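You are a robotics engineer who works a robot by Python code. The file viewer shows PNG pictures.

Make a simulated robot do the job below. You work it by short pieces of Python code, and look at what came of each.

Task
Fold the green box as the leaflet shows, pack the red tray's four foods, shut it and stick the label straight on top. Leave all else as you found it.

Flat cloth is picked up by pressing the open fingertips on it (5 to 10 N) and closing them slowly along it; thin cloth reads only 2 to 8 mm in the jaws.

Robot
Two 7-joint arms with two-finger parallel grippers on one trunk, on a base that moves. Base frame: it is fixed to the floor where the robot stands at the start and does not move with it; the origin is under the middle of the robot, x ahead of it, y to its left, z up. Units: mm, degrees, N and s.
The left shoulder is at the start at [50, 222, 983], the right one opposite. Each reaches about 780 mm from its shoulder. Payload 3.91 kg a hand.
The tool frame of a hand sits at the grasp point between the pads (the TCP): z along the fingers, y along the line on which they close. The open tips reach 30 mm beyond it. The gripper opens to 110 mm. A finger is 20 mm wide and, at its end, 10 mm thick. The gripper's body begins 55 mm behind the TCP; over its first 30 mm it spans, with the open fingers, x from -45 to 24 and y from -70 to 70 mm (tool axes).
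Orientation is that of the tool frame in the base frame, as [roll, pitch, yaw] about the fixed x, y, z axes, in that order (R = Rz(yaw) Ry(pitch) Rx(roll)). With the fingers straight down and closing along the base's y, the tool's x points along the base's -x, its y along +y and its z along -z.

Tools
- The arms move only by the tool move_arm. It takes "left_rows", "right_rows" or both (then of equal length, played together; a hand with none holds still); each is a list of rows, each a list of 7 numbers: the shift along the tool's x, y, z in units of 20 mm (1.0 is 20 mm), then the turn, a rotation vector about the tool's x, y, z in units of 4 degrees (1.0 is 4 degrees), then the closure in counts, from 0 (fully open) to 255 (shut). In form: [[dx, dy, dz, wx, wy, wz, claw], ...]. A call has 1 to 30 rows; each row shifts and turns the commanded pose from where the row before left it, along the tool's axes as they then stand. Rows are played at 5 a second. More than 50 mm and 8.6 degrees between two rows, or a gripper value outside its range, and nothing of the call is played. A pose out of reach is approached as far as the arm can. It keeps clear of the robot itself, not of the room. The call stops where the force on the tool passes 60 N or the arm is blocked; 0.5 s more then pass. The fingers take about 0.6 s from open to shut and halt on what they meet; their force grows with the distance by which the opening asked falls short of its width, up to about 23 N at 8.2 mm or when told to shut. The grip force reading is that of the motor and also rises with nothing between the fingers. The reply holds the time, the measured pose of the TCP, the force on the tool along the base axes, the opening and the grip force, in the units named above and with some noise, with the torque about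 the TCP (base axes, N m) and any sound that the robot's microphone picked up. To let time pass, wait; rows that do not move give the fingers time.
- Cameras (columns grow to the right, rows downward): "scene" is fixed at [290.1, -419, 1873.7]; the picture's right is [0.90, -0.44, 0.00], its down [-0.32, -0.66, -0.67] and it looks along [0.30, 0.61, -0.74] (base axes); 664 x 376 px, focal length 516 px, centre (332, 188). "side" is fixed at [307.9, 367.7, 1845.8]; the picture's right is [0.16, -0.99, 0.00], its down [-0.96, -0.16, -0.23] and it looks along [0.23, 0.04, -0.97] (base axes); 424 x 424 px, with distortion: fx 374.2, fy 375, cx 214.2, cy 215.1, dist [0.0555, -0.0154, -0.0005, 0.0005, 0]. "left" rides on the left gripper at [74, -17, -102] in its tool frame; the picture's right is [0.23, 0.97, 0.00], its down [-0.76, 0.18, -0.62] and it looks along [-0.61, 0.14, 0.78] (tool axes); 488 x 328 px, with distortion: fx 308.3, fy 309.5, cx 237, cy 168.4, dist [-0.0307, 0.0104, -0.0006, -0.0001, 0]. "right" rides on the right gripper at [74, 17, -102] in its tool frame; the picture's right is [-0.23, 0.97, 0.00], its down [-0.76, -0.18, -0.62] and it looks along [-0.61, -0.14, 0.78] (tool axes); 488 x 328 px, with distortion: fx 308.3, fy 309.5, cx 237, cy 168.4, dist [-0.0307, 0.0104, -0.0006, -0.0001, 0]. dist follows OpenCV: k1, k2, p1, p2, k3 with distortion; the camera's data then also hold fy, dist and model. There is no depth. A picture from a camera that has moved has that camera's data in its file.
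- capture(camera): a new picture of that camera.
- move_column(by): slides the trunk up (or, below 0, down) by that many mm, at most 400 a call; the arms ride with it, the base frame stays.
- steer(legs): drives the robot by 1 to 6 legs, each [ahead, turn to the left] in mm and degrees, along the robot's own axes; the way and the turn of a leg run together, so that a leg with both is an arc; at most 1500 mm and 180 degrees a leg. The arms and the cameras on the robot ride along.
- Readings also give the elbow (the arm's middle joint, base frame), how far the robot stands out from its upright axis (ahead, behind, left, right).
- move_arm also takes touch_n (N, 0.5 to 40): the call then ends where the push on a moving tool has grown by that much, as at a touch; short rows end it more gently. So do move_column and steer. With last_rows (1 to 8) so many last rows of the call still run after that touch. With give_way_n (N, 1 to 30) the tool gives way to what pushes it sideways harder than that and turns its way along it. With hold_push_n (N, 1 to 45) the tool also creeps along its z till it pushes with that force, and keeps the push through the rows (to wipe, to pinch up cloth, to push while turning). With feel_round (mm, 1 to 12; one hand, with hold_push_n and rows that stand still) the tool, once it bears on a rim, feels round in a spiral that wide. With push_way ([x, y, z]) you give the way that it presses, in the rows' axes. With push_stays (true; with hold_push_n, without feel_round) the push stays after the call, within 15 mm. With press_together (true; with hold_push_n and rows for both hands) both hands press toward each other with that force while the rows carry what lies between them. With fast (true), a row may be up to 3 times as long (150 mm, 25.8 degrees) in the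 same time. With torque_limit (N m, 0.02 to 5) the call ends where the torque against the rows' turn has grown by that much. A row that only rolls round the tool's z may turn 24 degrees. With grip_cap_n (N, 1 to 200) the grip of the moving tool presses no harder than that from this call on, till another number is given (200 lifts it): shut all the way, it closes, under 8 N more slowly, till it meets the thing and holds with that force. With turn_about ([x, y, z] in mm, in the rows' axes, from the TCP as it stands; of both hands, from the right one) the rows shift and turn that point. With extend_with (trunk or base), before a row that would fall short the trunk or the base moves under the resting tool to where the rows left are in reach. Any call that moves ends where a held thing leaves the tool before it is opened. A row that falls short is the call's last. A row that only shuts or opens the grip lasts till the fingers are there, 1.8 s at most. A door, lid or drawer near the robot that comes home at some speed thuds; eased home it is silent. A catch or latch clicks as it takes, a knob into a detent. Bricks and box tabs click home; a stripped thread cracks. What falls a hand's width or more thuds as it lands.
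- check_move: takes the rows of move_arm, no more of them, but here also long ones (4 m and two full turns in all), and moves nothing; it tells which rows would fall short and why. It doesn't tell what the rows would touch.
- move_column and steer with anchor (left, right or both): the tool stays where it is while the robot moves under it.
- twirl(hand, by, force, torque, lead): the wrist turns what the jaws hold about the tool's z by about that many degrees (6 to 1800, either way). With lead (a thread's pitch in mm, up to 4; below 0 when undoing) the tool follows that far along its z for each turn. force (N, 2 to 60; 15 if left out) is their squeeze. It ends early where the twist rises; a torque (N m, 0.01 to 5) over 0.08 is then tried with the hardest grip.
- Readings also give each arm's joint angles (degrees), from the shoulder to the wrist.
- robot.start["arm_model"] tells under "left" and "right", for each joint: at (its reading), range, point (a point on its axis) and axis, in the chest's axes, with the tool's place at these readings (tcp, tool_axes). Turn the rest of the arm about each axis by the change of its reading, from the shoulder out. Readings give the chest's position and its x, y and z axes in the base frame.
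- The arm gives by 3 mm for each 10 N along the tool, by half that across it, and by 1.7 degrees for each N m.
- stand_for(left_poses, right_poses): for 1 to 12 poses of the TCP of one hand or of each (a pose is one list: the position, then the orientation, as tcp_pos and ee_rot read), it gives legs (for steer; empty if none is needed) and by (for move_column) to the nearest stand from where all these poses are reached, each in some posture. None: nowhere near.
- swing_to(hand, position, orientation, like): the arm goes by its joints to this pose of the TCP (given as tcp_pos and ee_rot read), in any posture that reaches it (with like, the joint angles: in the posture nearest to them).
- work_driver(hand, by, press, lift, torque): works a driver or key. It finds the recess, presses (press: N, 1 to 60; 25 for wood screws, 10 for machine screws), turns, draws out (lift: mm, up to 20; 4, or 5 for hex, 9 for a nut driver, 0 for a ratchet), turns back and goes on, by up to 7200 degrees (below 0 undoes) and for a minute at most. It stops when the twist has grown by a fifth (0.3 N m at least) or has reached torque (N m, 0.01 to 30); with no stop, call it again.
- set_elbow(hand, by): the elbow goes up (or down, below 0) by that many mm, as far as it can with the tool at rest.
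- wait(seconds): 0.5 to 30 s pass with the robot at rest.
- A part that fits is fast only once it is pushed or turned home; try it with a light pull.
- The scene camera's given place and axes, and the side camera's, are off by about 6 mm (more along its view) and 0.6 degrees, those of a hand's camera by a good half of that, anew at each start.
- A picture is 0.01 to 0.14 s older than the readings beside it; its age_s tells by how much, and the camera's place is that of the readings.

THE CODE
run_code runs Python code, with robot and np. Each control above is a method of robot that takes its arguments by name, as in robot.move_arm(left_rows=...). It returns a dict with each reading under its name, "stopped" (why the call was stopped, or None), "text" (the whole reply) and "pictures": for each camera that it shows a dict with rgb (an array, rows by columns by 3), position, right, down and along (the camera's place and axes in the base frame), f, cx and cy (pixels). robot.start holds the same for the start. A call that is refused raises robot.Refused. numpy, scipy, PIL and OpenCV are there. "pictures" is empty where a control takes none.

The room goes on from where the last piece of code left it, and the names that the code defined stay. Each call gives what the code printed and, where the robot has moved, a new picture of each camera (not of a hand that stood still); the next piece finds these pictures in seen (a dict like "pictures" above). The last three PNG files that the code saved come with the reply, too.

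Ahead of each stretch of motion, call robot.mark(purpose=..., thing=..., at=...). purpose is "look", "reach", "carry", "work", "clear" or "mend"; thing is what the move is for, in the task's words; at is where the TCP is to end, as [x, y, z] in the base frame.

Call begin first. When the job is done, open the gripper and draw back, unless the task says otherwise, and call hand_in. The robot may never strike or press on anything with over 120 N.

Request:
begin()

```text
The code runs in /workdir/runs/start0.
time_s: 0.0
left_tcp_pos: [318.0, 448.0, 1049.7]
left_ee_rot: [-180.0, 0.1, -179.9]
left_wrist_force: [0.7, 0.4, -0.5]
left_moment: [0.02, -0.03, 0.01]
left_gripper_width: 109.8
left_finger_force: 0.0
left_joint angles: [6.7, 119.1, 16.3, 92.2, 121.8, -109.6, 10.5]
left_elbow: [51.8, 481.1, 1135.4]
right_tcp_pos: [402.8, 20.8, 1014.7]
right_ee_rot: [-180.0, -0.1, 180.0]
right_wrist_force: [0.5, -0.1, 0.1]
right_moment: [0.0, 0.01, -0.01]
right_gripper_width: 109.8
right_finger_force: 0.0
right_joint angles: [111.9, 6.4, -75.6, 77.4, -71.2, 110.2, -102.8]
right_elbow: [324.0, -233.9, 1097.9]
trunk travel left (down, up): [-225.0, 257.0]
robot x, y, heading: [1.4, -2.1, 0.2]
stands out: [448.0, 293.0, 545.0, 301.0]
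chest position: [-0.1, 0.1, 982.6]
chest axes: [[1.0, 0.0, 0.0], [0.0, 1.0, 0.0], [0.0, 0.0, 1.0]]
at 0 s; pictures: scene, right, left, side
```

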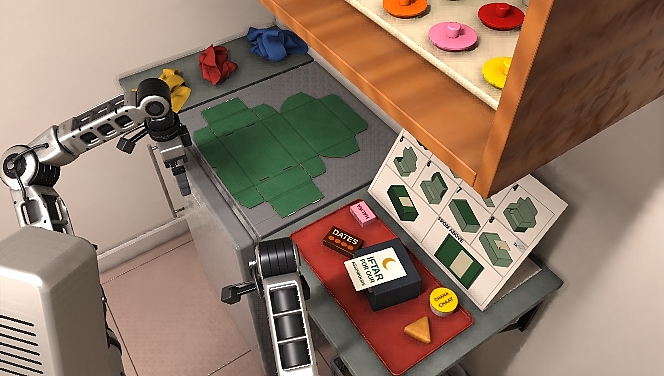

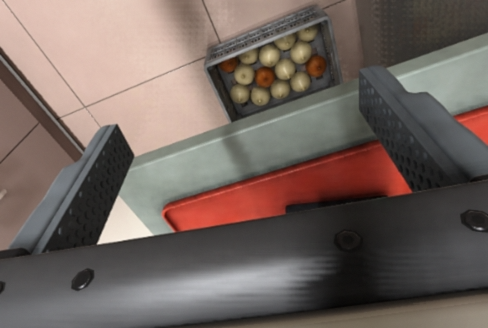

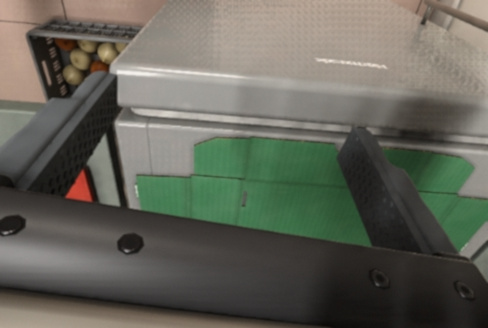

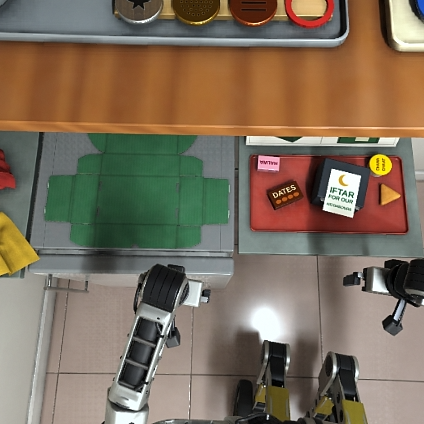

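```python
from PIL import Image
import cv2
S=robot.start
print(S.keys())
for k,v in S['pictures'].items():
    print(k,{a:b for a,b in v.items() if a!='rgb'})
print(S['arm_model'])
def crop(p,box,s,name):
    im=Image.fromarray(p['rgb'] if isinstance(p,dict) else p).crop(box)
    im=im.resize((int(im.width*s),int(im.height*s)),Image.LANCZOS)
    im.save(name)
crop(S['pictures']['scene'],(360,120,580,320),5,'a.png')
crop(S['pictures']['scene'],(180,70,400,240),5,'b.png')
crop(S['pictures']['side'],(20,120,424,280),3.5,'c.png')
```

```text
dict_keys(['stopped', 'text', 'time_s', 'left_tcp_pos', 'left_ee_rot', 'left_wrist_force', 'left_moment', 'left_gripper_width', 'left_finger_force', 'left_joint angles', 'left_elbow', 'right_tcp_pos', 'right_ee_rot', 'right_wrist_force', 'right_moment', 'right_gripper_width', 'right_finger_force', 'right_joint angles', 'right_elbow', 'trunk travel left (down, up)', 'robot x, y, heading', 'stands out', 'chest position', 'chest axes', 'pictures', 'arm_model'])
scene {'position': array([ 290.1, -419. , 1873.7]), 'right': array([ 0.8988, -0.4384,  0.    ]), 'down': array([-0.3239, -0.664 , -0.6739]), 'along': array([ 0.2955,  0.6057, -0.7388]), 'f': 516.5, 'cx': 332.0, 'cy': 188.0, 'age_s': 0.029}
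right {'position': array([ 327.8,   38.3, 1115.3]), 'right': array([0.2268, 0.9739, 0.0019]), 'down': array([ 0.7607, -0.1784,  0.6241]), 'along': array([ 0.6082, -0.1401, -0.7814]), 'f': 308.3, 'cx': 237.0, 'cy': 168.4, 'fy': 309.5, 'dist': array([-0.0307,  0.0104, -0.0006, -0.0001,  0.    ]), 'model': 'radial', 'age_s': 0.053}
left {'position': array([ 244.9,  430.3, 1151.5]), 'right': array([-0.2287,  0.9735, -0.0015]), 'down': array([0.7619, 0.1799, 0.6222]), 'along': array([ 0.606 ,  0.1411, -0.7828]), 'f': 308.3, 'cx': 237.0, 'cy': 168.4, 'fy': 309.5, 'dist': array([-0.0307,  0.0104, -0.0006, -0.0001,  0.    ]), 'model': 'radial', 'age_s': 0.028}
side {'position': array([ 307.9,  367.7, 1845.8]), 'right': array([ 0.1594, -0.9872,  0.    ]), 'down': array([-0.9612, -0.1552, -0.2282]), 'along': array([ 0.2253,  0.0364, -0.9736]), 'f': 374.2, 'cx': 214.2, 'cy': 215.1, 'fy': 375.0, 'dist': array([ 0.0555, -0.0154, -0.0005,  0.0005,  0.    ]), 'model': 'radial', 'age_s': 0.038}
{'left': {'at': [6.67, 119.08, 16.25, 92.24, 121.83, -109.56, 10.49], 'range': [[-66.0, 170.0], [-23.0, 147.0], [-147.0, 147.0], [2.0, 144.0], [-164.0, 164.0], [-115.0, 115.0], [-172.0, 172.0]], 'point': [[50.0, 157.8, 0.0], [50.0, 222.2, 0.0], [45.0, 300.3, 43.1], [51.7, 479.6, 150.7], [136.7, 481.3, 191.6], [318.2, 448.0, 257.2], [318.2, 447.9, 202.2]], 'axis': [[0.0, -1.0, 0.0], [0.9932, 0.0, 0.1161], [0.0564, -0.874, -0.4827], [0.3754, 0.4666, -0.8009], [-0.9266, 0.1701, -0.3353], [-0.1808, -0.9835, 0.0009], [-0.0003, 0.0009, 1.0]], 'slides': [False, False, False, False, False, False, False], 'tcp': [318.2, 447.8, 67.2], 'tool_axes': [[-1.0, -0.0012, -0.0003], [-0.0012, 1.0, -0.0009], [0.0003, -0.0009, -1.0]]}, 'right': {'at': [111.89, 6.44, -75.57, 77.4, -71.22, 110.19, -102.84], 'range': [[-66.0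, 170.0], [-23.0, 147.0], [-147.0, 147.0], [2.0, 144.0], [-164.0, 164.0], [-115.0, 115.0], [-172.0, 172.0]], 'point': [[50.0, -157.8, 0.0], [50.0, -222.2, 0.0], [132.3, -232.3, 33.1], [324.6, -236.4, 115.7], [361.8, -158.5, 153.6], [402.7, 20.7, 221.4], [402.7, 20.7, 166.4]], 'axis': [[0.0, -1.0, 0.0], [0.3728, 0.0, -0.9279], [0.9221, -0.1122, 0.3704], [-0.387, -0.2476, 0.8882], [0.2089, 0.9147, 0.346], [-0.9749, 0.2227, -0.0001], [0.0003, 0.0008, -1.0]], 'slides': [False, False, False, False, False, False, False], 'tcp': [402.7, 20.8, 31.4], 'tool_axes': [[-1.0, 0.0004, -0.0003], [0.0004, 1.0, 0.0008], [0.0003, 0.0008, -1.0]]}}
at 0 s; pictures: a.png, b.png, c.png
```

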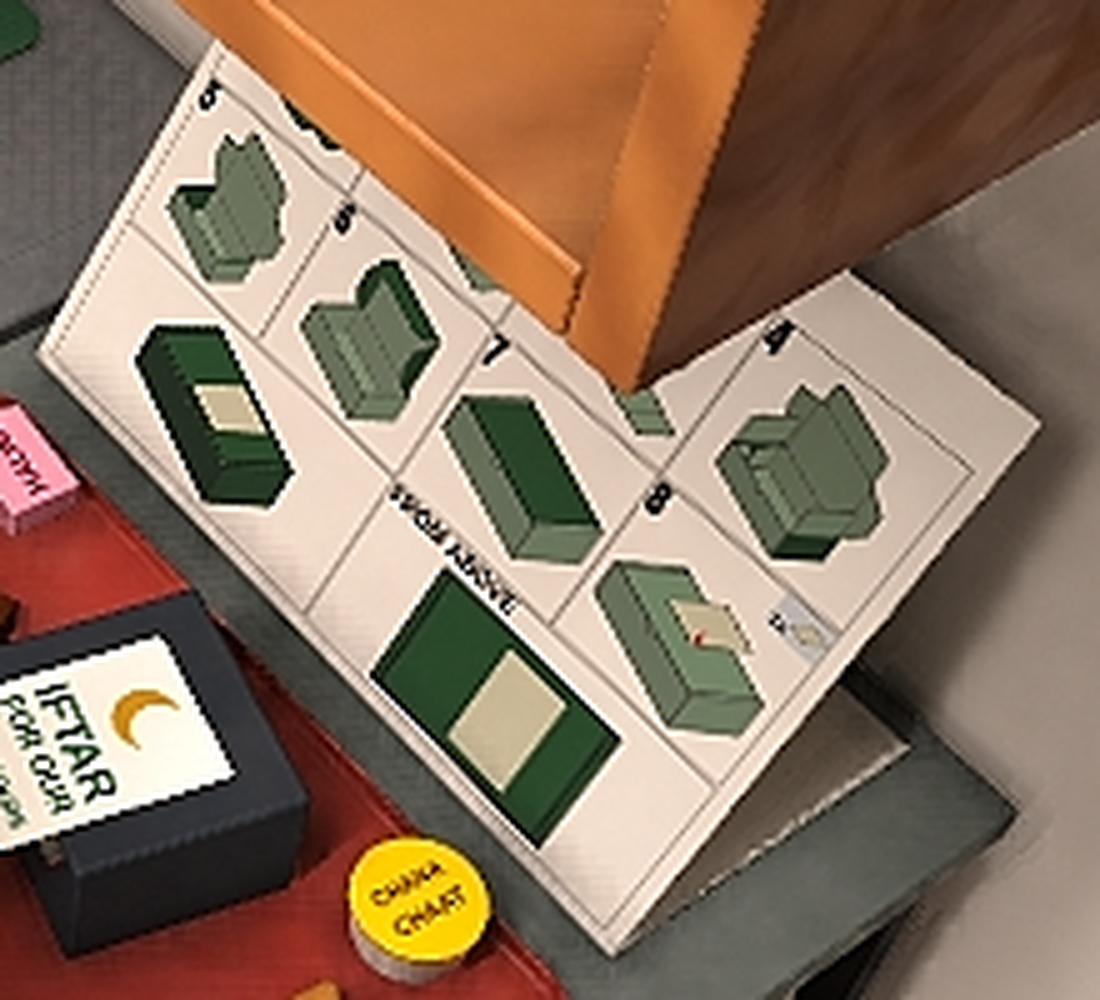

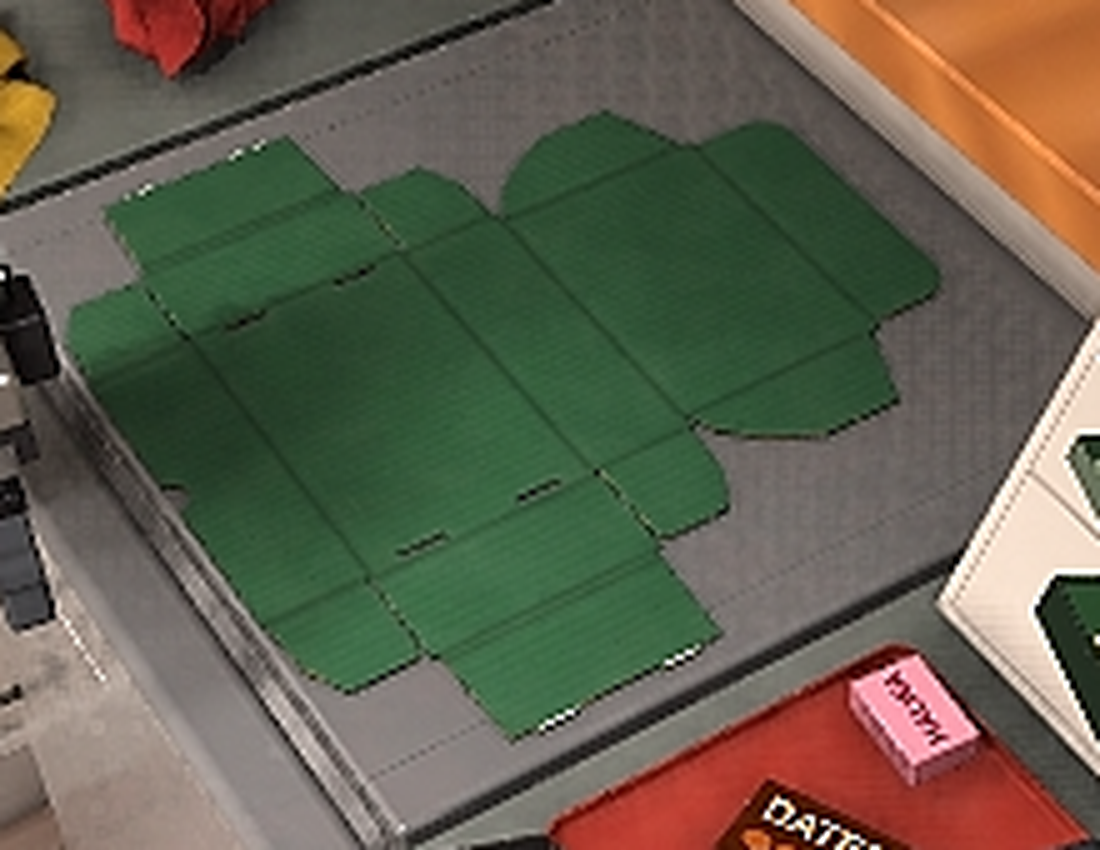

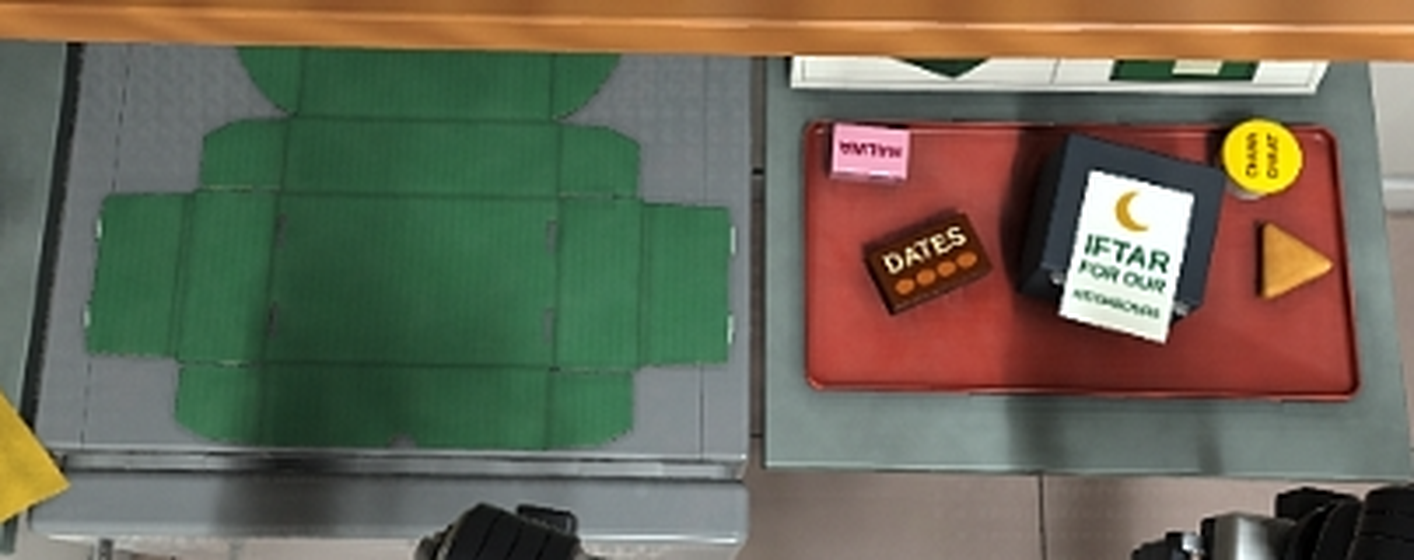

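```python
from scipy.spatial.transform import Rotation as Rot
def cap(cam,n=1):
    ims=[]
    for i in range(n):
        r=robot.capture(camera=cam)
        p=r['pictures'][cam]
        ims.append(p['rgb'].astype(np.float32))
    p=dict(p); p['rgb']=np.clip(np.mean(ims,0),0,255).astype(np.uint8); p['f32']=np.mean(ims,0)
    return p
def K(p):
    return np.array([[p['f'],0,p['cx']],[0,p.get('fy',p['f']),p['cy']],[0,0,1.]]), np.array(p.get('dist',np.zeros(5)),float)
def RC(p):
    return np.array([p['right'],p['down'],p['along']],float)
def ray(p,uv):
    k,d=K(p)
    n=cv2.undistortPoints(np.array(uv,float).reshape(-1,1,2),k,d).reshape(-1,2)
    v=np.c_[n,np.ones(len(n))]@RC(p)
    v/=np.linalg.norm(v,axis=1)[:,None]
    return v[0] if np.ndim(uv)==1 else v
def proj(p,X):
    k,d=K(p)
    X1=(np.atleast_2d(X)-p['position'])@RC(p).T
    uv,_=cv2.projectPoints(X1.reshape(-1,1,3).astype(float),np.zeros(3),np.zeros(3),k,d)
    uv=uv.reshape(-1,2)
    return uv[0] if np.ndim(X)==1 else uv
def onz(p,uv,z):
    v=ray(p,uv); o=p['position']
    t=(z-o[2])/v[...,2]
    return o+v*np.asarray(t)[...,None]
def tri(*obs):
    A=np.zeros((3,3));b=np.zeros(3)
    for p,uv in obs:
        v=ray(p,uv);M=np.eye(3)-np.outer(v,v);A+=M;b+=M@p['position']
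    X=np.linalg.solve(A,b)
    return X,[round(float(np.linalg.norm(np.cross(X-p['position'],ray(p,uv)))),1) for p,uv in obs]
def grid(p,box,s,name,step=10,pts=None):
    from PIL import ImageDraw
    im=Image.fromarray(p['rgb'] if isinstance(p,dict) else p).crop(box)
    im=im.resize((int(im.width*s),int(im.height*s)),Image.BICUBIC)
    d=ImageDraw.Draw(im)
    for x in range((box[0]//step+1)*step,box[2],step):
        X=(x+.5-box[0])*s; d.line([(X,0),(X,8)],fill=(255,255,0)); d.text((X-8,9),str(x),fill=(255,255,0))
    for y in range((box[1]//step+1)*step,box[3],step):
        Y=(y+.5-box[1])*s; d.line([(0,Y),(8,Y)],fill=(255,255,0)); d.text((10,Y-5),str(y),fill=(255,255,0))
    if pts is not None:
        for q in pts:
            X=(q[0]+.5-box[0])*s;Y=(q[1]+.5-box[1])*s
            d.line([(X-4,Y),(X+4,Y)],fill=(255,0,255));d.line([(X,Y-4),(X,Y+4)],fill=(255,0,255))
    im.save(name)
sc0=cap('scene',8); sd0=cap('side',8)
print(robot.capture(camera='side')['text'])
grid(sc0,(180,80,380,230),6,'a.png')
grid(sd0,(30,120,240,280),6,'b.png')
grid(sc0,(280,180,500,376),5,'c.png')
```

```text
taken
at 0 s; pictures: a.png, b.png, c.png
```

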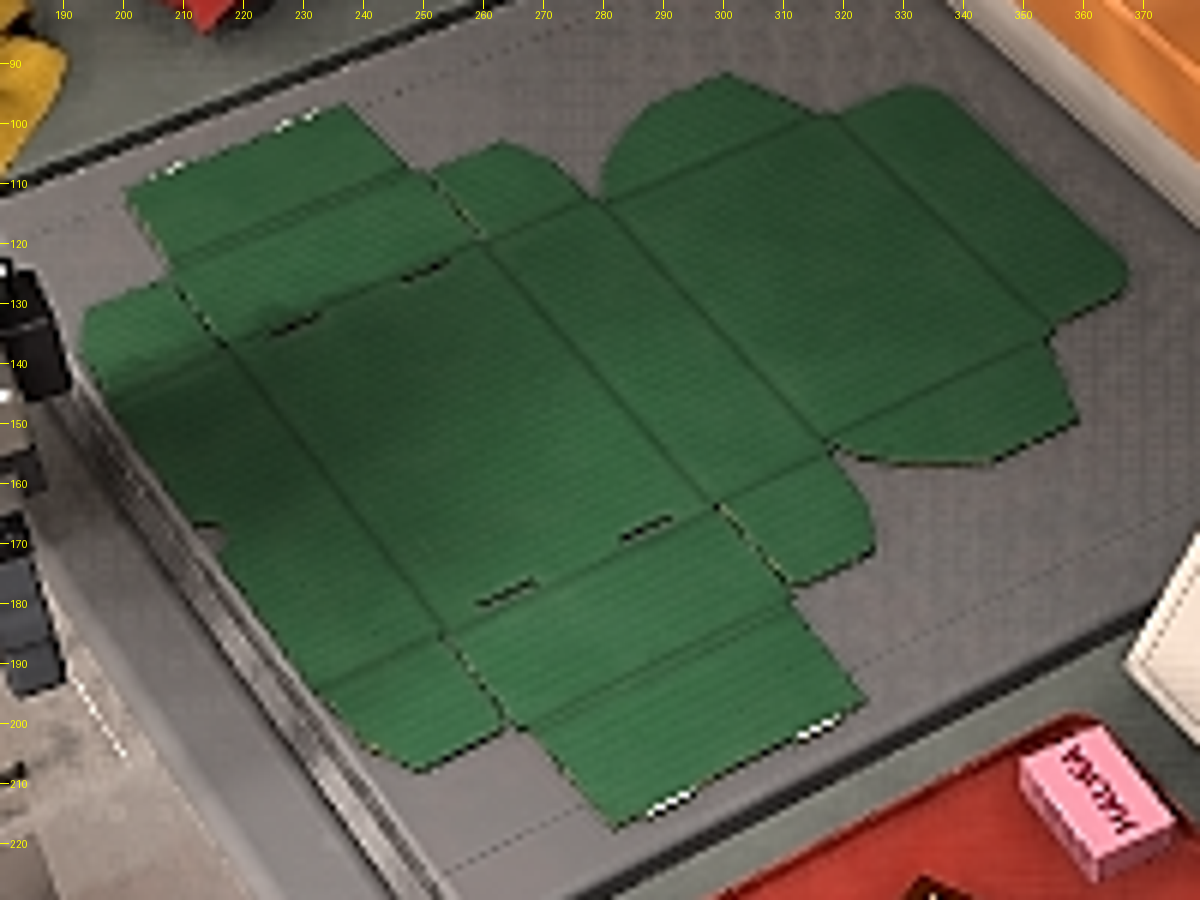

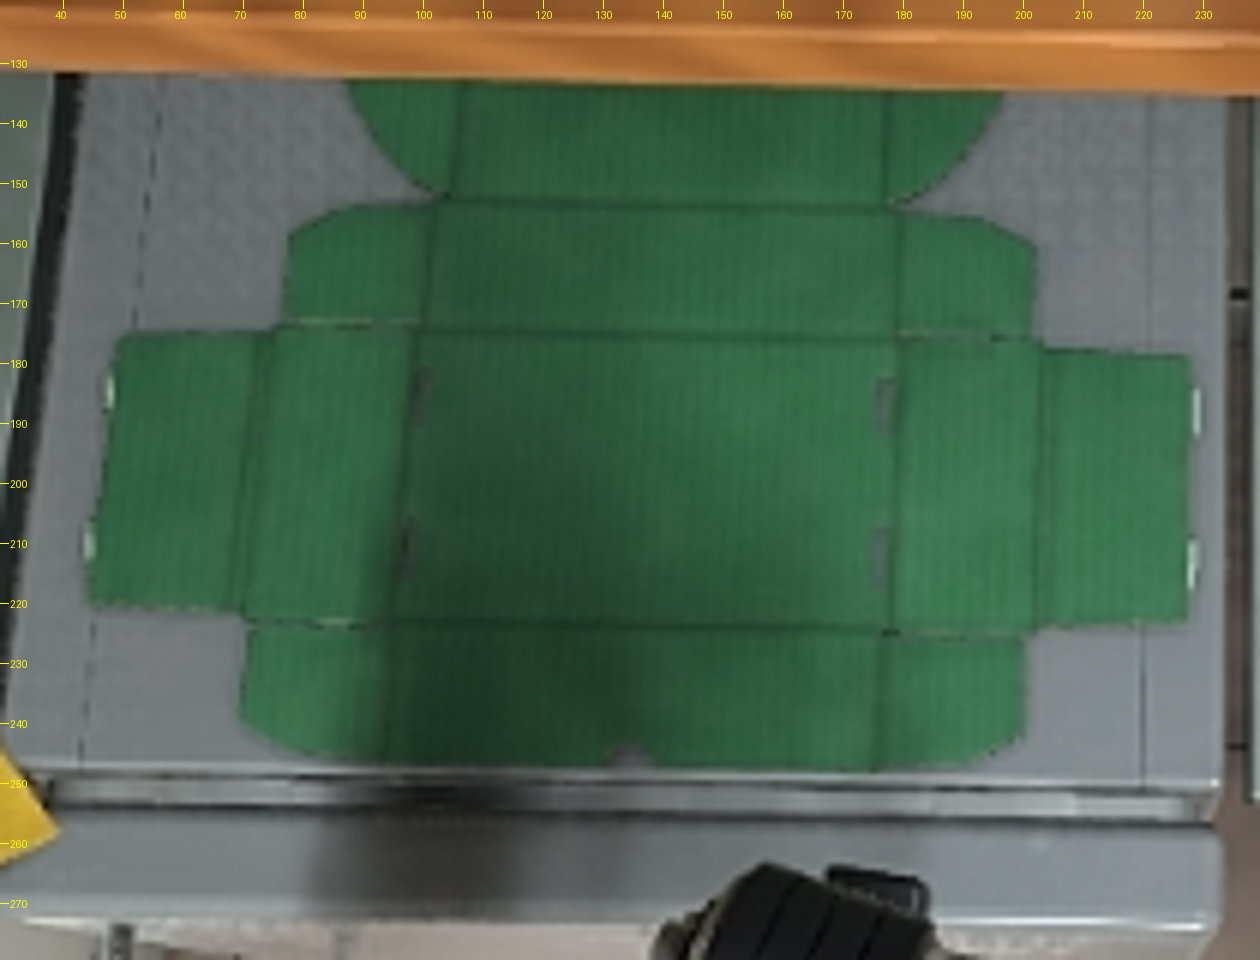

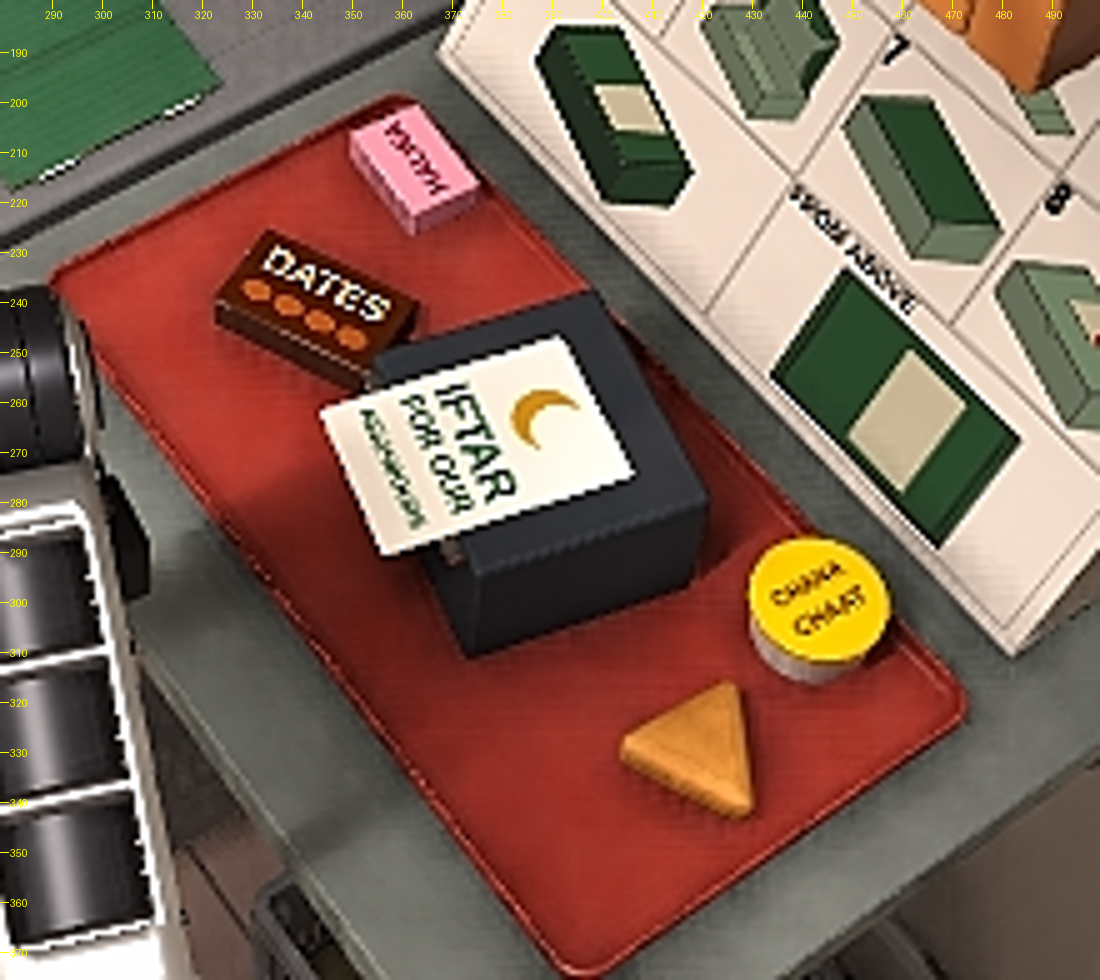

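```python
np.set_printoptions(precision=1,suppress=True,linewidth=160)
def a2(x,y,box=(180,80),s=6): return (x/s+box[0]-.5,y/s+box[1]-.5)
def b2(x,y): return a2(x,y,(30,120),6)
pairs={
'FL':(a2(224,346),b2(394,620)),
'FR':(a2(442,635),b2(889,631)),
'BL':(a2(485,241),b2(420,330)),
'BR':(a2(715,506),b2(898,339)),
'lidL':(a2(598,201),b2(440,198)),
'lidR':(a2(832,447),b2(895,208)),
'Rin_f':(a2(615,829),b2(1187,624)),
'Rin_b':(a2(868,704),b2(1191,355)),
'Lin_f':(a2(123,188),b2(88,606)),
'Lin_b':(a2(345,102),b2(117,337)),
'earBR':(a2(794,588),b2(1031,340)),
'earFR':(a2(509,728),b2(1026,637)),
}
P={}
for k,(u,v) in pairs.items():
    X,e=tri((sc0,u),(sd0,v));P[k]=X;print(k,X,e)
```

```text
FL [467.8 706.  888.8] [8.1, 8.1]
FR [498.7 494.8 878.7] [7.7, 7.7]
BL [603.7 727.3 883.9] [11.4, 11.4]
BR [635.3 515.6 877.1] [10.2, 10.2]
lidL [666.8 733.6 881.6] [10.4, 10.4]
lidR [699.3 528.8 874.6] [11.0, 11.0]
Rin_f [525.4 365.6 872.1] [9.0, 9.0]
Rin_b [650.2 382.9 870. ] [9.0, 9.0]
Lin_f [454.7 833.8 894.3] [10.5, 10.5]
Lin_b [576.8 856.2 888.9] [11.0, 11.0]
earBR [646.6 456.1 873.6] [11.1, 11.1]
earFR [506.5 435.1 874.6] [7.8, 7.8]
at 0 s; pictures: none, as the robot has not moved
```

```python
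grid(sc0,(0,0,664,376),2,'a.png',step=50)
grid(sd0,(0,0,424,424),2.5,'b.png',step=50)
# cupboard lower edge
n=np.cross(ray(sd0,(30,131.5)),ray(sd0,(400,137)))
for uv in [(486,198),(400,124),(300,36),(262,3)]:
    v=ray(sc0,uv);t=((sd0['position']-sc0['position'])@n)/(v@n);print(uv,sc0['position']+t*v)
for uv in [(367,191),(482,311),(563,283),(394,375),(288,235)]:
    print(uv,onz(sc0,uv,872))
def c2(x,y): return a2(x,y,(280,180),5)
grid(sd0,(235,125,424,265),6,'c.png')
```

```text
(486, 198) [ 537.4 -213.9 1540. ]
(400, 124) [ 520.   -99.8 1541.8]
(300, 36) [ 490.3   75.8 1550.8]
(262, 3) [ 476.5  161.9 1553.7]
(367, 191) [768.2 352.6 872. ]
(482, 311) [824.1 -62.3 872. ]
(563, 283) [1030.7  -85.2  872. ]
(394, 375) [ 581.7 -100.3  872. ]
(288, 235) [527.3 310.4 872. ]
at 0 s; pictures: a.png, b.png, c.png
```

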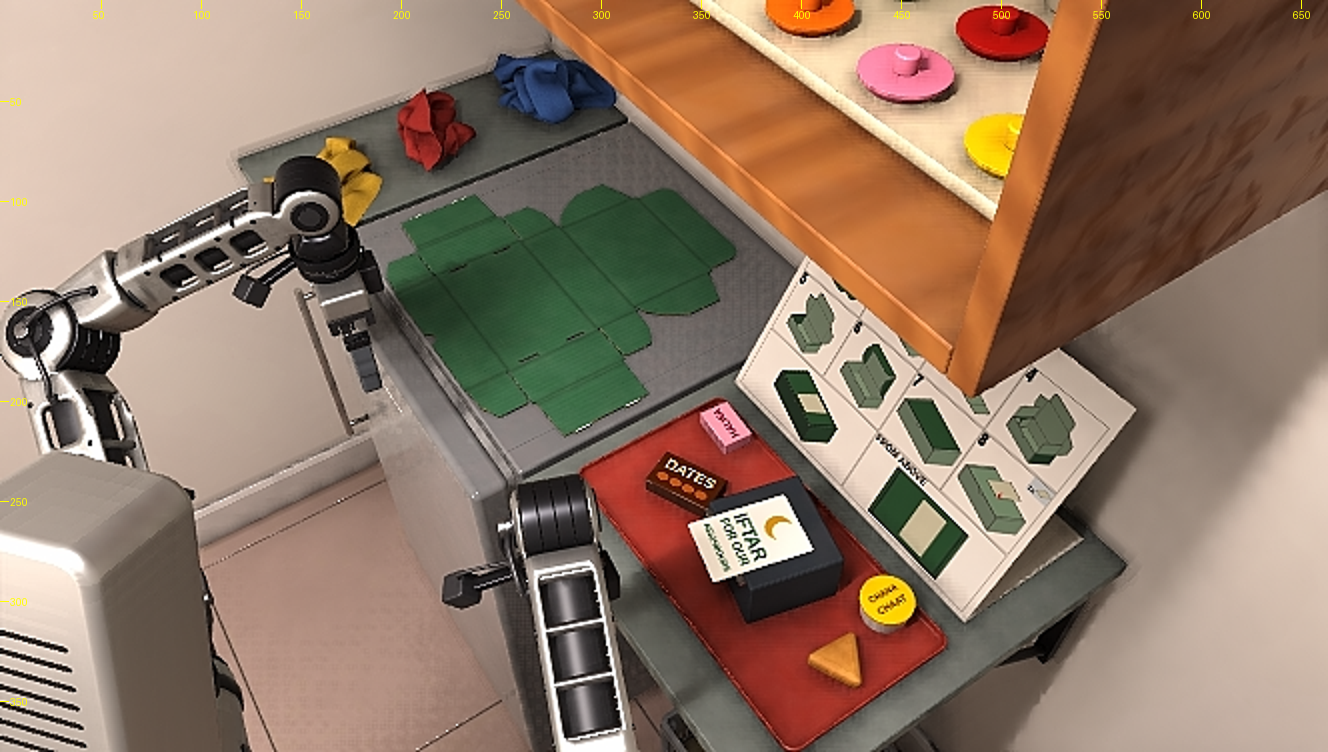

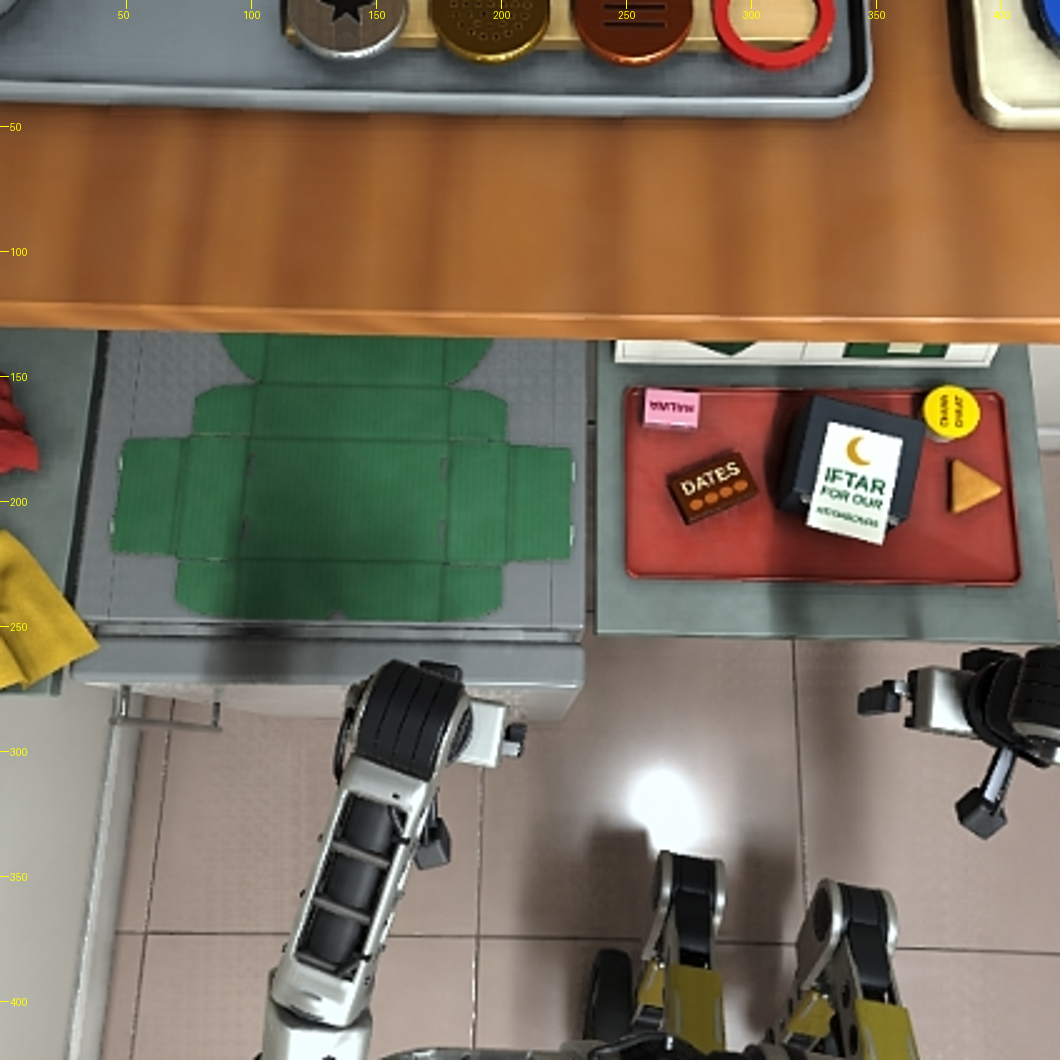

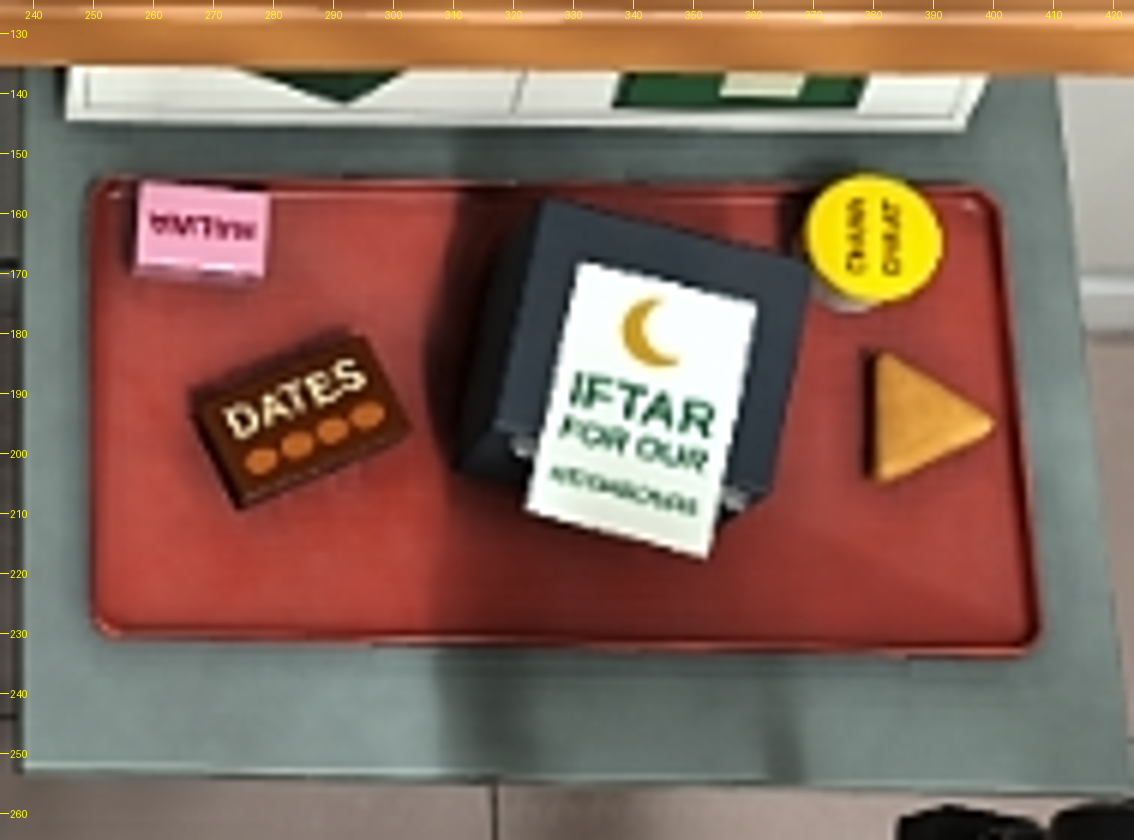

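```python
import time
AM=S['arm_model']
def Rm(rpy): return Rot.from_euler('xyz',rpy,degrees=True).as_matrix()
def rpy(R): return Rot.from_matrix(R).as_euler('xyz',degrees=True)
def rot(ax,deg):
    ax=np.array(ax,float); return Rot.from_rotvec(ax/np.linalg.norm(ax)*np.radians(deg)).as_matrix()
def fk(h,q,full=False):
    m=AM[h];R=np.eye(3);t=np.zeros(3);pts=[];axs=[]
    for i in range(7):
        p=np.array(m['point'][i]);a=np.array(m['axis'][i]);a=a/np.linalg.norm(a)
        pts.append(R@p+t);axs.append(R@a)
        th=np.radians(q[i]-m['at'][i]);Kx=np.array([[0,-a[2],a[1]],[a[2],0,-a[0]],[-a[1],a[0],0]])
        Ri=np.eye(3)+np.sin(th)*Kx+(1-np.cos(th))*Kx@Kx
        t=R@(p-Ri@p)+t;R=R@Ri
    T=R@np.array(m['tcp'])+t;RT=R@np.array(m['tool_axes']).T
    return (T,RT,np.array(pts),np.array(axs)) if full else (T,RT)
for h in AM:
    T,RT,pts,axs=fk(h,np.zeros(7),True);print(h,T,'\n',RT,'\n',pts,'\n',axs)
# room
for uv in [(62,330),(48,400),(40,424)]: print('left skirting',onz(sd0,uv,0))
for uv in [(100,275),(190,235),(110,272)]: print('left skirting sc',onz(sc0,uv,0))
for uv in [(118,80),(275,27)]: print('shelf at wall',onz(sc0,uv,880))
for uv in [(233,272),(30,271),(233,250),(44,247),(238,253),(420,256),(46,288),(88,290)]: print(uv,onz(sd0,uv,880))
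for uv in [(275,342),(335,354),(245,382)]: print('robot',onz(sd0,uv,150))
print(onz(sd0,(228,287),30))
```

```text
left [  49.8  222.2 -775.6] 
 [[-1. -0. -0.]
 [-0.  1.  0.]
 [ 0.  0. -1.]] 
 [[  50.   157.8    0. ]
 [  50.   222.2    0. ]
 [  50.   222.2  -89.3]
 [  70.   222.2 -297.6]
 [  49.9  222.2 -389.8]
 [  49.8  222.2 -585.6]
 [  49.8  222.2 -640.6]] 
 [[ 0. -1.  0.]
 [ 1.  0. -0.]
 [ 0.  0.  1.]
 [ 0. -1.  0.]
 [ 0. -0.  1.]
 [ 0. -1. -0.]
 [ 0. -0.  1.]]
right [  50.  -222.3 -775.7] 
 [[-1.  0. -0.]
 [ 0.  1. -0.]
 [ 0. -0. -1.]] 
 [[  50.  -157.8    0. ]
 [  50.  -222.2    0. ]
 [  50.  -222.3  -89.3]
 [  70.  -222.3 -297.7]
 [  50.  -222.3 -389.8]
 [  50.  -222.3 -585.7]
 [  50.1 -222.3 -640.7]] 
 [[ 0. -1.  0.]
 [-1.  0.  0.]
 [-0. -0. -1.]
 [ 0. -1.  0.]
 [-0. -0. -1.]
 [-0. -1.  0.]
 [-0. -0. -1.]]
left skirting [  78.1 1051.3    0. ]
left skirting [-218.4 1034.3    0. ]
left skirting [-315.6 1042.4    0. ]
left skirting sc [ -67.7 1099.6    0. ]
left skirting sc [ 334.4 1140.2    0. ]
left skirting sc [ -26.8 1096.4    0. ]
shelf at wall [ 274.9 1120.3  880. ]
shelf at wall [ 848.8 1199.3  880. ]
(233, 272) [391.8 332.6 880. ]
(30, 271) [313.8 840.9 880. ]
(233, 250) [447.6 340.9 880. ]
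(44, 247) [378.4 822.8 880. ]
(238, 253) [442. 327. 880.]
(420, 256) [ 509.4 -130.2  880. ]
(46, 288) [279.1 790.4 880. ]
(88, 290) [290.2 686.3 880. ]
robot [191.7  85.3 150. ]
robot [ 186.4 -169.9  150. ]
robot [ 15.3 190.4 150. ]
[392.2 314.8  30. ]
at 0 s; pictures: none, as the robot has not moved
```

```python
from scipy.interpolate import PchipInterpolator
from scipy.spatial.transform import Slerp
ST=dict(robot.start); CL={'left':0,'right':0}; LOG=[]
def upd(r):
    global ST
    ST={**ST,**{k:v for k,v in r.items() if k!='pictures'}}; LOG.append(r); return r
def pose(h): return np.array(ST[h+'_tcp_pos'],float),Rm(ST[h+'_ee_rot'])
R0=np.diag([-1.,1,-1])
def handcam(h,p,R):
    s=-1 if h=='left' else 1
    c=dict(S['pictures'][h]);c.pop('rgb')
    Rs=Rm(S[h+'_ee_rot']);ps=np.array(S[h+'_tcp_pos'])
    c['position']=p+R@np.array([74,17*s,-102.])
    for k in('right','down','along'): c[k]=R@Rs.T@S['pictures'][h][k]
    return c
def torows(p0,R0_,seq):
    rows=[];p=p0;R=R0_
    for (p1,R1,c) in seq:
        d=R.T@(p1-p)/20;w=np.degrees(Rot.from_matrix(R.T@R1).as_rotvec())/4
        rows.append([*map(float,d),*map(float,w),float(c)]);p,R=p1,R1
    return rows
def path(p0,Ra,c0,wps,v=40.,w=7.,n=None,smooth=True):
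    """wps: list of (p,R,claw); returns per-row poses"""
    Ps=[np.array(p0,float)];Rs=[Ra];Cs=[c0];ts=[0.]
    for wp in wps:
        p,R,c=wp[:3]
        p=Ps[-1] if p is None else np.array(p,float);R=Rs[-1] if R is None else R;c=Cs[-1] if c is None else c
        vv=wp[3] if len(wp)>3 else v
        dt=max(np.linalg.norm(p-Ps[-1])/vv,np.degrees(Rot.from_matrix(Rs[-1].T@R).magnitude())/w,1e-3 if c==Cs[-1] else 1.)
        Ps.append(p);Rs.append(R);Cs.append(c);ts.append(ts[-1]+dt)
    ts=np.array(ts);Ps=np.array(Ps)
    sl=Slerp(ts,Rot.from_matrix(np.array(Rs)))
    N=n or max(1,int(np.ceil(ts[-1])))
    while True:
        tt=np.linspace(0,ts[-1],N+1)[1:];tt[-1]=ts[-1]
        PP=PchipInterpolator(ts,Ps)(tt) if smooth and len(ts)>2 else np.array([np.interp(tt,ts,Ps[:,i]) for i in range(3)]).T
        seq=[(PP[i],sl(tt[i]).as_matrix(),np.interp(tt[i],ts,Cs)) for i in range(N)]
        rows=np.array(torows(p0,Ra,seq))
        if np.linalg.norm(rows[:,:3],axis=1).max()<2.47 and np.linalg.norm(rows[:,3:6],axis=1).max()<2.13: return seq
        N+=1
def brief(r):
    s='t=%s stopped=%s'%(r.get('time_s'),r.get('stopped'))
    for h in('left','right'):
        s+='\n %s p=%s rpy=%s F=%s w=%s g=%s q=%s'%(h,ST[h+'_tcp_pos'],ST[h+'_ee_rot'],ST[h+'_wrist_force'],ST[h+'_gripper_width'],ST[h+'_finger_force'],np.round(ST[h+'_joint angles']))
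    print(s)
YAW=8.4
RT=rot([0,0,1],YAW)
bl=onz(sc0,(367,191),872);br=onz(sc0,(482,311),872)
v=ray(sc0,(568,205));nn=RT[:,1];tr=sc0['position']+v*((br-sc0['position'])@nn)/(v@nn);print('top right',tr,np.linalg.norm(tr-br))
LF=np.array([bl,br,tr,bl+tr-br])
for pit,yw,p in[(55,-4,(670,165,1090)),(50,-4,(650,165,1110)),(60,-4,(660,165,1080))]:
    R=rot([0,0,1],yw)@rot([0,1,0],-pit)@R0
    print(proj(handcam('left',np.array(p),R),LF).round().tolist())
    seq=path(*pose('left'),0,[(p,R,0)])
    print(robot.check_move(left_rows=torows(*pose('left'),seq))['text'])
```

```text
top right [ 978.3  -39.5 1120.7] 293.5336970771571
[[526.0, -83.0], [10.0, -151.0], [73.0, 147.0], [380.0, 207.0]]
left hand would fall short: row 11, 12 (row 11: joint 2 at its end (1 is at the shoulder); short by 8.0 mm and 1.0 degrees; another posture of the arm reaches the last pose; with extend_with the robot looks for a place from which the rows are in reach)
[[481.0, -60.0], [37.0, -113.0], [78.0, 154.0], [373.0, 207.0]]
left hand would fall short: row 11, 12 (row 11: joint 2 at its end (1 is at the shoulder); short by 17.0 mm and 2.0 degrees; another posture of the arm reaches the last pose; with extend_with the robot looks for a place from which the rows are in reach)
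[[538.0, -88.0], [5.0, -168.0], [80.0, 134.0], [377.0, 197.0]]
left hand would fall short: row 12 (row 12: joint 1, 2 at its end (1 is at the shoulder); short by 13.0 mm and 2.0 degrees; another posture of the arm reaches the last pose; with extend_with the robot looks for a place from which the rows are in reach)
at 0 s; pictures: scene, side
```

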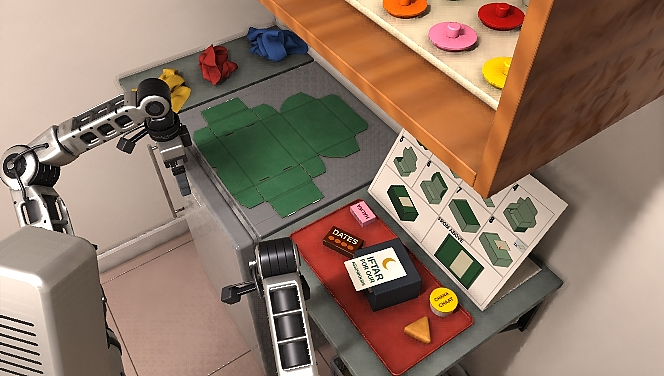

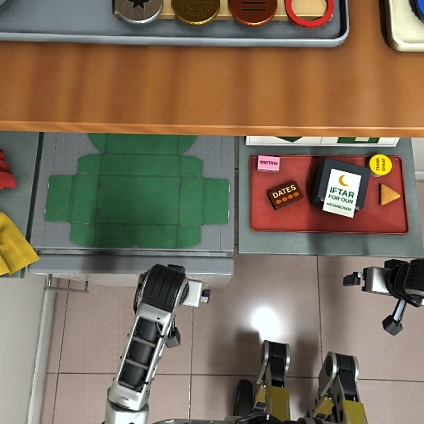

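```python
LQ=np.array([LF[3]+(LF[0]-LF[3])*.45,LF[2]+(LF[1]-LF[2])*.45,LF[2],LF[3]])
for h,pit,yw,p in[('left',62,-14,(640,250,1080)),('left',62,-20,(620,290,1080)),('right',62,25,(620,70,1080)),('right',60,30,(600,50,1080)),('right',62,22,(640,110,1070))]:
    R=rot([0,0,1],yw)@rot([0,1,0],-pit)@R0
    print(h,proj(handcam(h,np.array(p),R),LQ).round().tolist())
    seq=path(*pose(h),0,[(p,R,0)])
    print(robot.check_move(**{h+'_rows':torows(*pose(h),seq)})['text'])
```

```text
left [[388.0, 92.0], [58.0, 37.0], [86.0, 121.0], [353.0, 186.0]]
every row is in reach
left [[369.0, 90.0], [78.0, 46.0], [103.0, 121.0], [345.0, 183.0]]
every row is in reach
right [[372.0, 45.0], [50.0, 105.0], [93.0, 186.0], [355.0, 125.0]]
every row is in reach
right [[349.0, 62.0], [49.0, 113.0], [86.0, 194.0], [335.0, 136.0]]
every row is in reach
right [[374.0, 48.0], [24.0, 117.0], [77.0, 198.0], [358.0, 135.0]]
every row is in reach
at 0 s; pictures: scene, side
```

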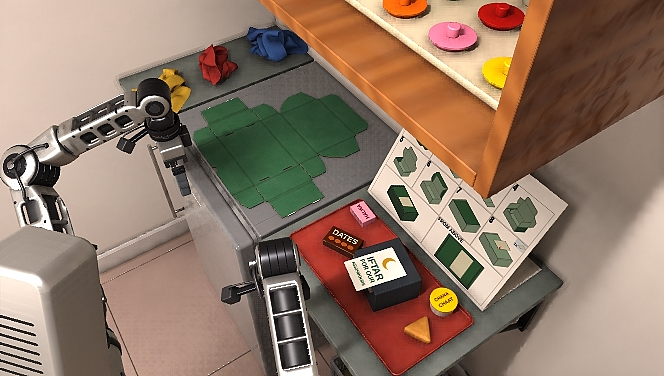

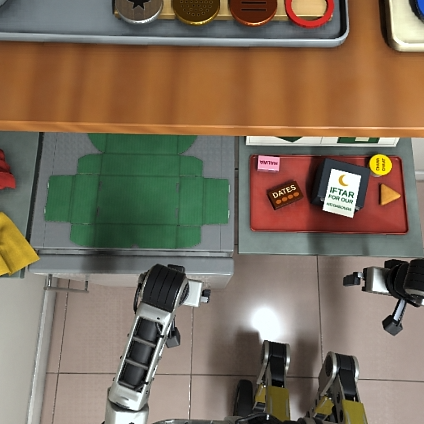

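```python
LIM=np.array(AM['left']['range'])
def ik(h,p,R,q0,chest=None,it=60,qref=None):
    """p,R in chest frame"""
    q=np.array(q0,float)
    for i in range(it):
        T,Rq,pts,axs=fk(h,q,True)
        e=np.r_[(p-T)/300,Rot.from_matrix(R@Rq.T).as_rotvec()]
        J=np.vstack([np.cross(axs,T-pts).T/300,axs.T])
        Ji=J.T@np.linalg.inv(J@J.T+1e-3*np.eye(6))
        dq=Ji@e
        if qref is not None and i<it-10: dq+=(np.eye(7)-Ji@J)@np.radians(qref-q)*.3
        dq=np.degrees(dq);m=np.abs(dq).max()
        if m>15:dq*=15/m
        q=np.clip(q+dq,LIM[:,0],LIM[:,1])
        if qref is None and np.linalg.norm(e)<1e-4:break
    T,Rq=fk(h,q)
    return q,np.linalg.norm(T-p),np.degrees(Rot.from_matrix(R@Rq.T).magnitude())
def chest(): return np.array(ST['chest position'],float),np.array(ST['chest axes'],float).T
p=np.array([645,235,1080.]);R=rot([0,0,1],-11)@rot([0,1,0],-70)@R0
print(proj(handcam('left',p,R),LQ).round().tolist())
c,C=chest()
q,e1,e2=ik('left',C.T@(p-c),C.T@R,[90,20,-50,60,80,-60,0],qref=np.array([90,25,-50,60,70,-60,0]))
print(q,e1,e2,fk('left',q,True)[2][3]+c)
robot.mark(purpose='look',thing='leaflet',at=p.tolist())
r=upd(robot.swing_to(hand='left',position=p.tolist(),orientation=rpy(R).tolist(),like=q.tolist()));print(r['text'])
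lf=cap('left',8)
Image.fromarray(lf['rgb'][::-1,::-1]).resize((1464,984),Image.LANCZOS).save('a.png')
```

```text
[[405.0, 68.0], [46.0, -7.0], [81.0, 86.0], [359.0, 160.0]]
[ 83.6  40.7 -47.1  87.   49.7 -64.7  26.1] 3.4693117685644956e-13 1.7950115559480447e-14 [285.1 405.2 969.7]
Traceback (most recent call last):
  File "code8", line 26, in <module>
    r=upd(robot.swing_to(hand='left',position=p.tolist(),orientation=rpy(R).tolist(),like=q.tolist()));print(r['text'])
          ~~~~~~~~~~~~~~^^^^^^^^^^^^^^^^^^^^^^^^^^^^^^^^^^^^^^^^^^^^^^^^^^^^^^^^^^^^^^^^^^^^^^^^^^^^^
Refused: it found no way there; nothing moved
at 0 s; pictures: scene, side
```

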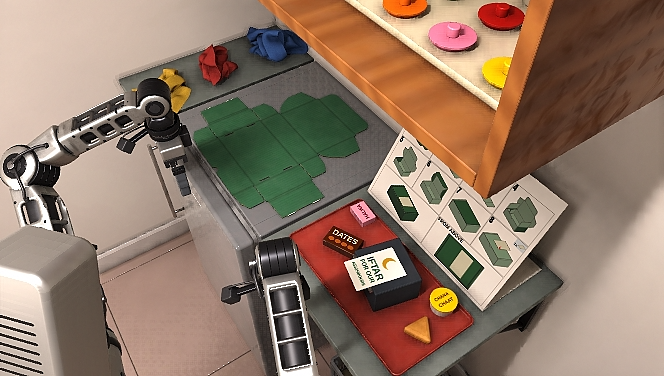

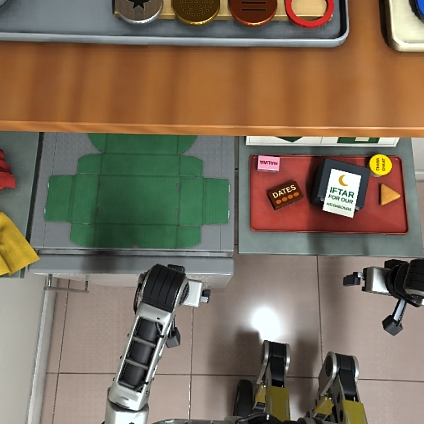

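```python
def swingdev(h,qa,qb):
    T=np.array([fk(h,qa+(qb-qa)*s)[0] for s in np.linspace(0,1,21)])
    d=T[-1]-T[0];L=max(np.linalg.norm(d),1e-6);d/=L
    s=np.clip((T-T[0])@d,0,L)
    return np.linalg.norm(T-T[0]-s[:,None]*d,axis=1).max().round(),(min(T[0,2],T[-1,2])-T[:,2].min()).round()
qa=np.array(ST['left_joint angles'])
for ref in [[60,50,-20,87,30,-60,20],[83,40,-47,87,50,-65,26],[110,40,-70,87,70,-65,26],[130,35,-100,87,100,-65,26],[150,30,-120,87,120,-65,26],[30,40,0,87,0,-65,26],[0,120,20,87,100,-65,26]]:
    q,e1,e2=ik('left',C.T@(p-c),C.T@R,ref,qref=np.array(ref))
    print(q,round(e1),swingdev('left',qa,q),fk('left',q,True)[2][3]+c)
```

```text
[ 74.4  31.2 -28.6  87.   40.2 -73.5  16.7] 0 (np.float64(177.0), np.float64(116.0)) [304.7 368.1 929.8]
[ 83.3  40.5 -46.8  87.   49.5 -64.9  26. ] 0 (np.float64(176.0), np.float64(115.0)) [285.5 404.7 968.9]
[ 99.1  47.3 -72.2  86.9  58.8 -53.8  35.2] 0 (np.float64(178.0), np.float64(119.0)) [ 262.   428.1 1022.9]
[ 119.4   48.  -102.2   86.9   67.5  -41.2   43.8] 0 (np.float64(182.0), np.float64(132.0)) [ 238.2  430.3 1083.9]
[ 133.4   43.8 -123.7   86.9   73.7  -31.    49.9] 0 (np.float64(187.0), np.float64(147.0)) [ 221.9  416.4 1129.8]
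[ 69.3  18.6 -11.8  87.   28.5 -81.4   5. ] 0 (np.float64(180.0), np.float64(118.0)) [322.  313.2 900.9]
[-37.6 142.2  40.4  86.9  78.9 -21.8  54.9] 0 (np.float64(85.0), np.float64(0.0)) [ 210.5  394.3 1165.9]
at 0 s; pictures: none, as the robot has not moved
```

```python
for up in (140,170,200):
  c2_=c+[0,0,up]
  for ref in [[60,50,-20,87,30,-60,20],[83,40,-47,87,50,-65,26],[90,50,-70,87,70,-50,26]]:
    q,e1,e2=ik('left',C.T@(p-c2_),C.T@R,ref,qref=np.array(ref))
    print(up,q,round(e1),swingdev('left',qa,q),fk('left',q,True)[2][3]+c2_)
```

```text
140 [ 53.4  36.  -29.6  95.6  33.6 -58.8  21.7] 0 (np.float64(185.0), np.float64(74.0)) [258.2 389.2 989.5]
140 [ 63.8  45.8 -48.3  95.6  37.6 -51.3  34.5] 0 (np.float64(190.0), np.float64(70.0)) [ 251.6  425.2 1038.2]
140 [ 77.1  51.3 -67.9  95.6  39.4 -44.6  45.8] 0 (np.float64(196.0), np.float64(70.0)) [ 247.2  442.9 1085. ]
170 [ 49.4  36.3 -29.9  95.8  31.5 -55.1  22.4] 0 (np.float64(188.0), np.float64(62.0)) [ 247.8  390.2 1005.7]
170 [ 59.7  45.8 -48.2  95.8  34.2 -48.2  36. ] 0 (np.float64(194.0), np.float64(58.0)) [ 244.8  425.4 1054. ]
170 [ 72.1  51.1 -66.8  95.8  34.8 -42.4  47.7] 0 (np.float64(201.0), np.float64(57.0)) [ 243.7  442.5 1098.3]
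200 [ 45.6  36.2 -30.1  95.3  29.4 -51.3  23. ] 0 (np.float64(192.0), np.float64(52.0)) [ 237.8  389.9 1022.7]
200 [ 55.5  45.5 -47.9  95.3  30.7 -45.1  37.2] 0 (np.float64(200.0), np.float64(47.0)) [ 238.2  424.  1069.3]
200 [ 66.9  50.6 -65.1  95.3  30.2 -40.3  49.3] 0 (np.float64(207.0), np.float64(46.0)) [ 240.1  440.6 1110.8]
at 0 s; pictures: none, as the robot has not moved
```

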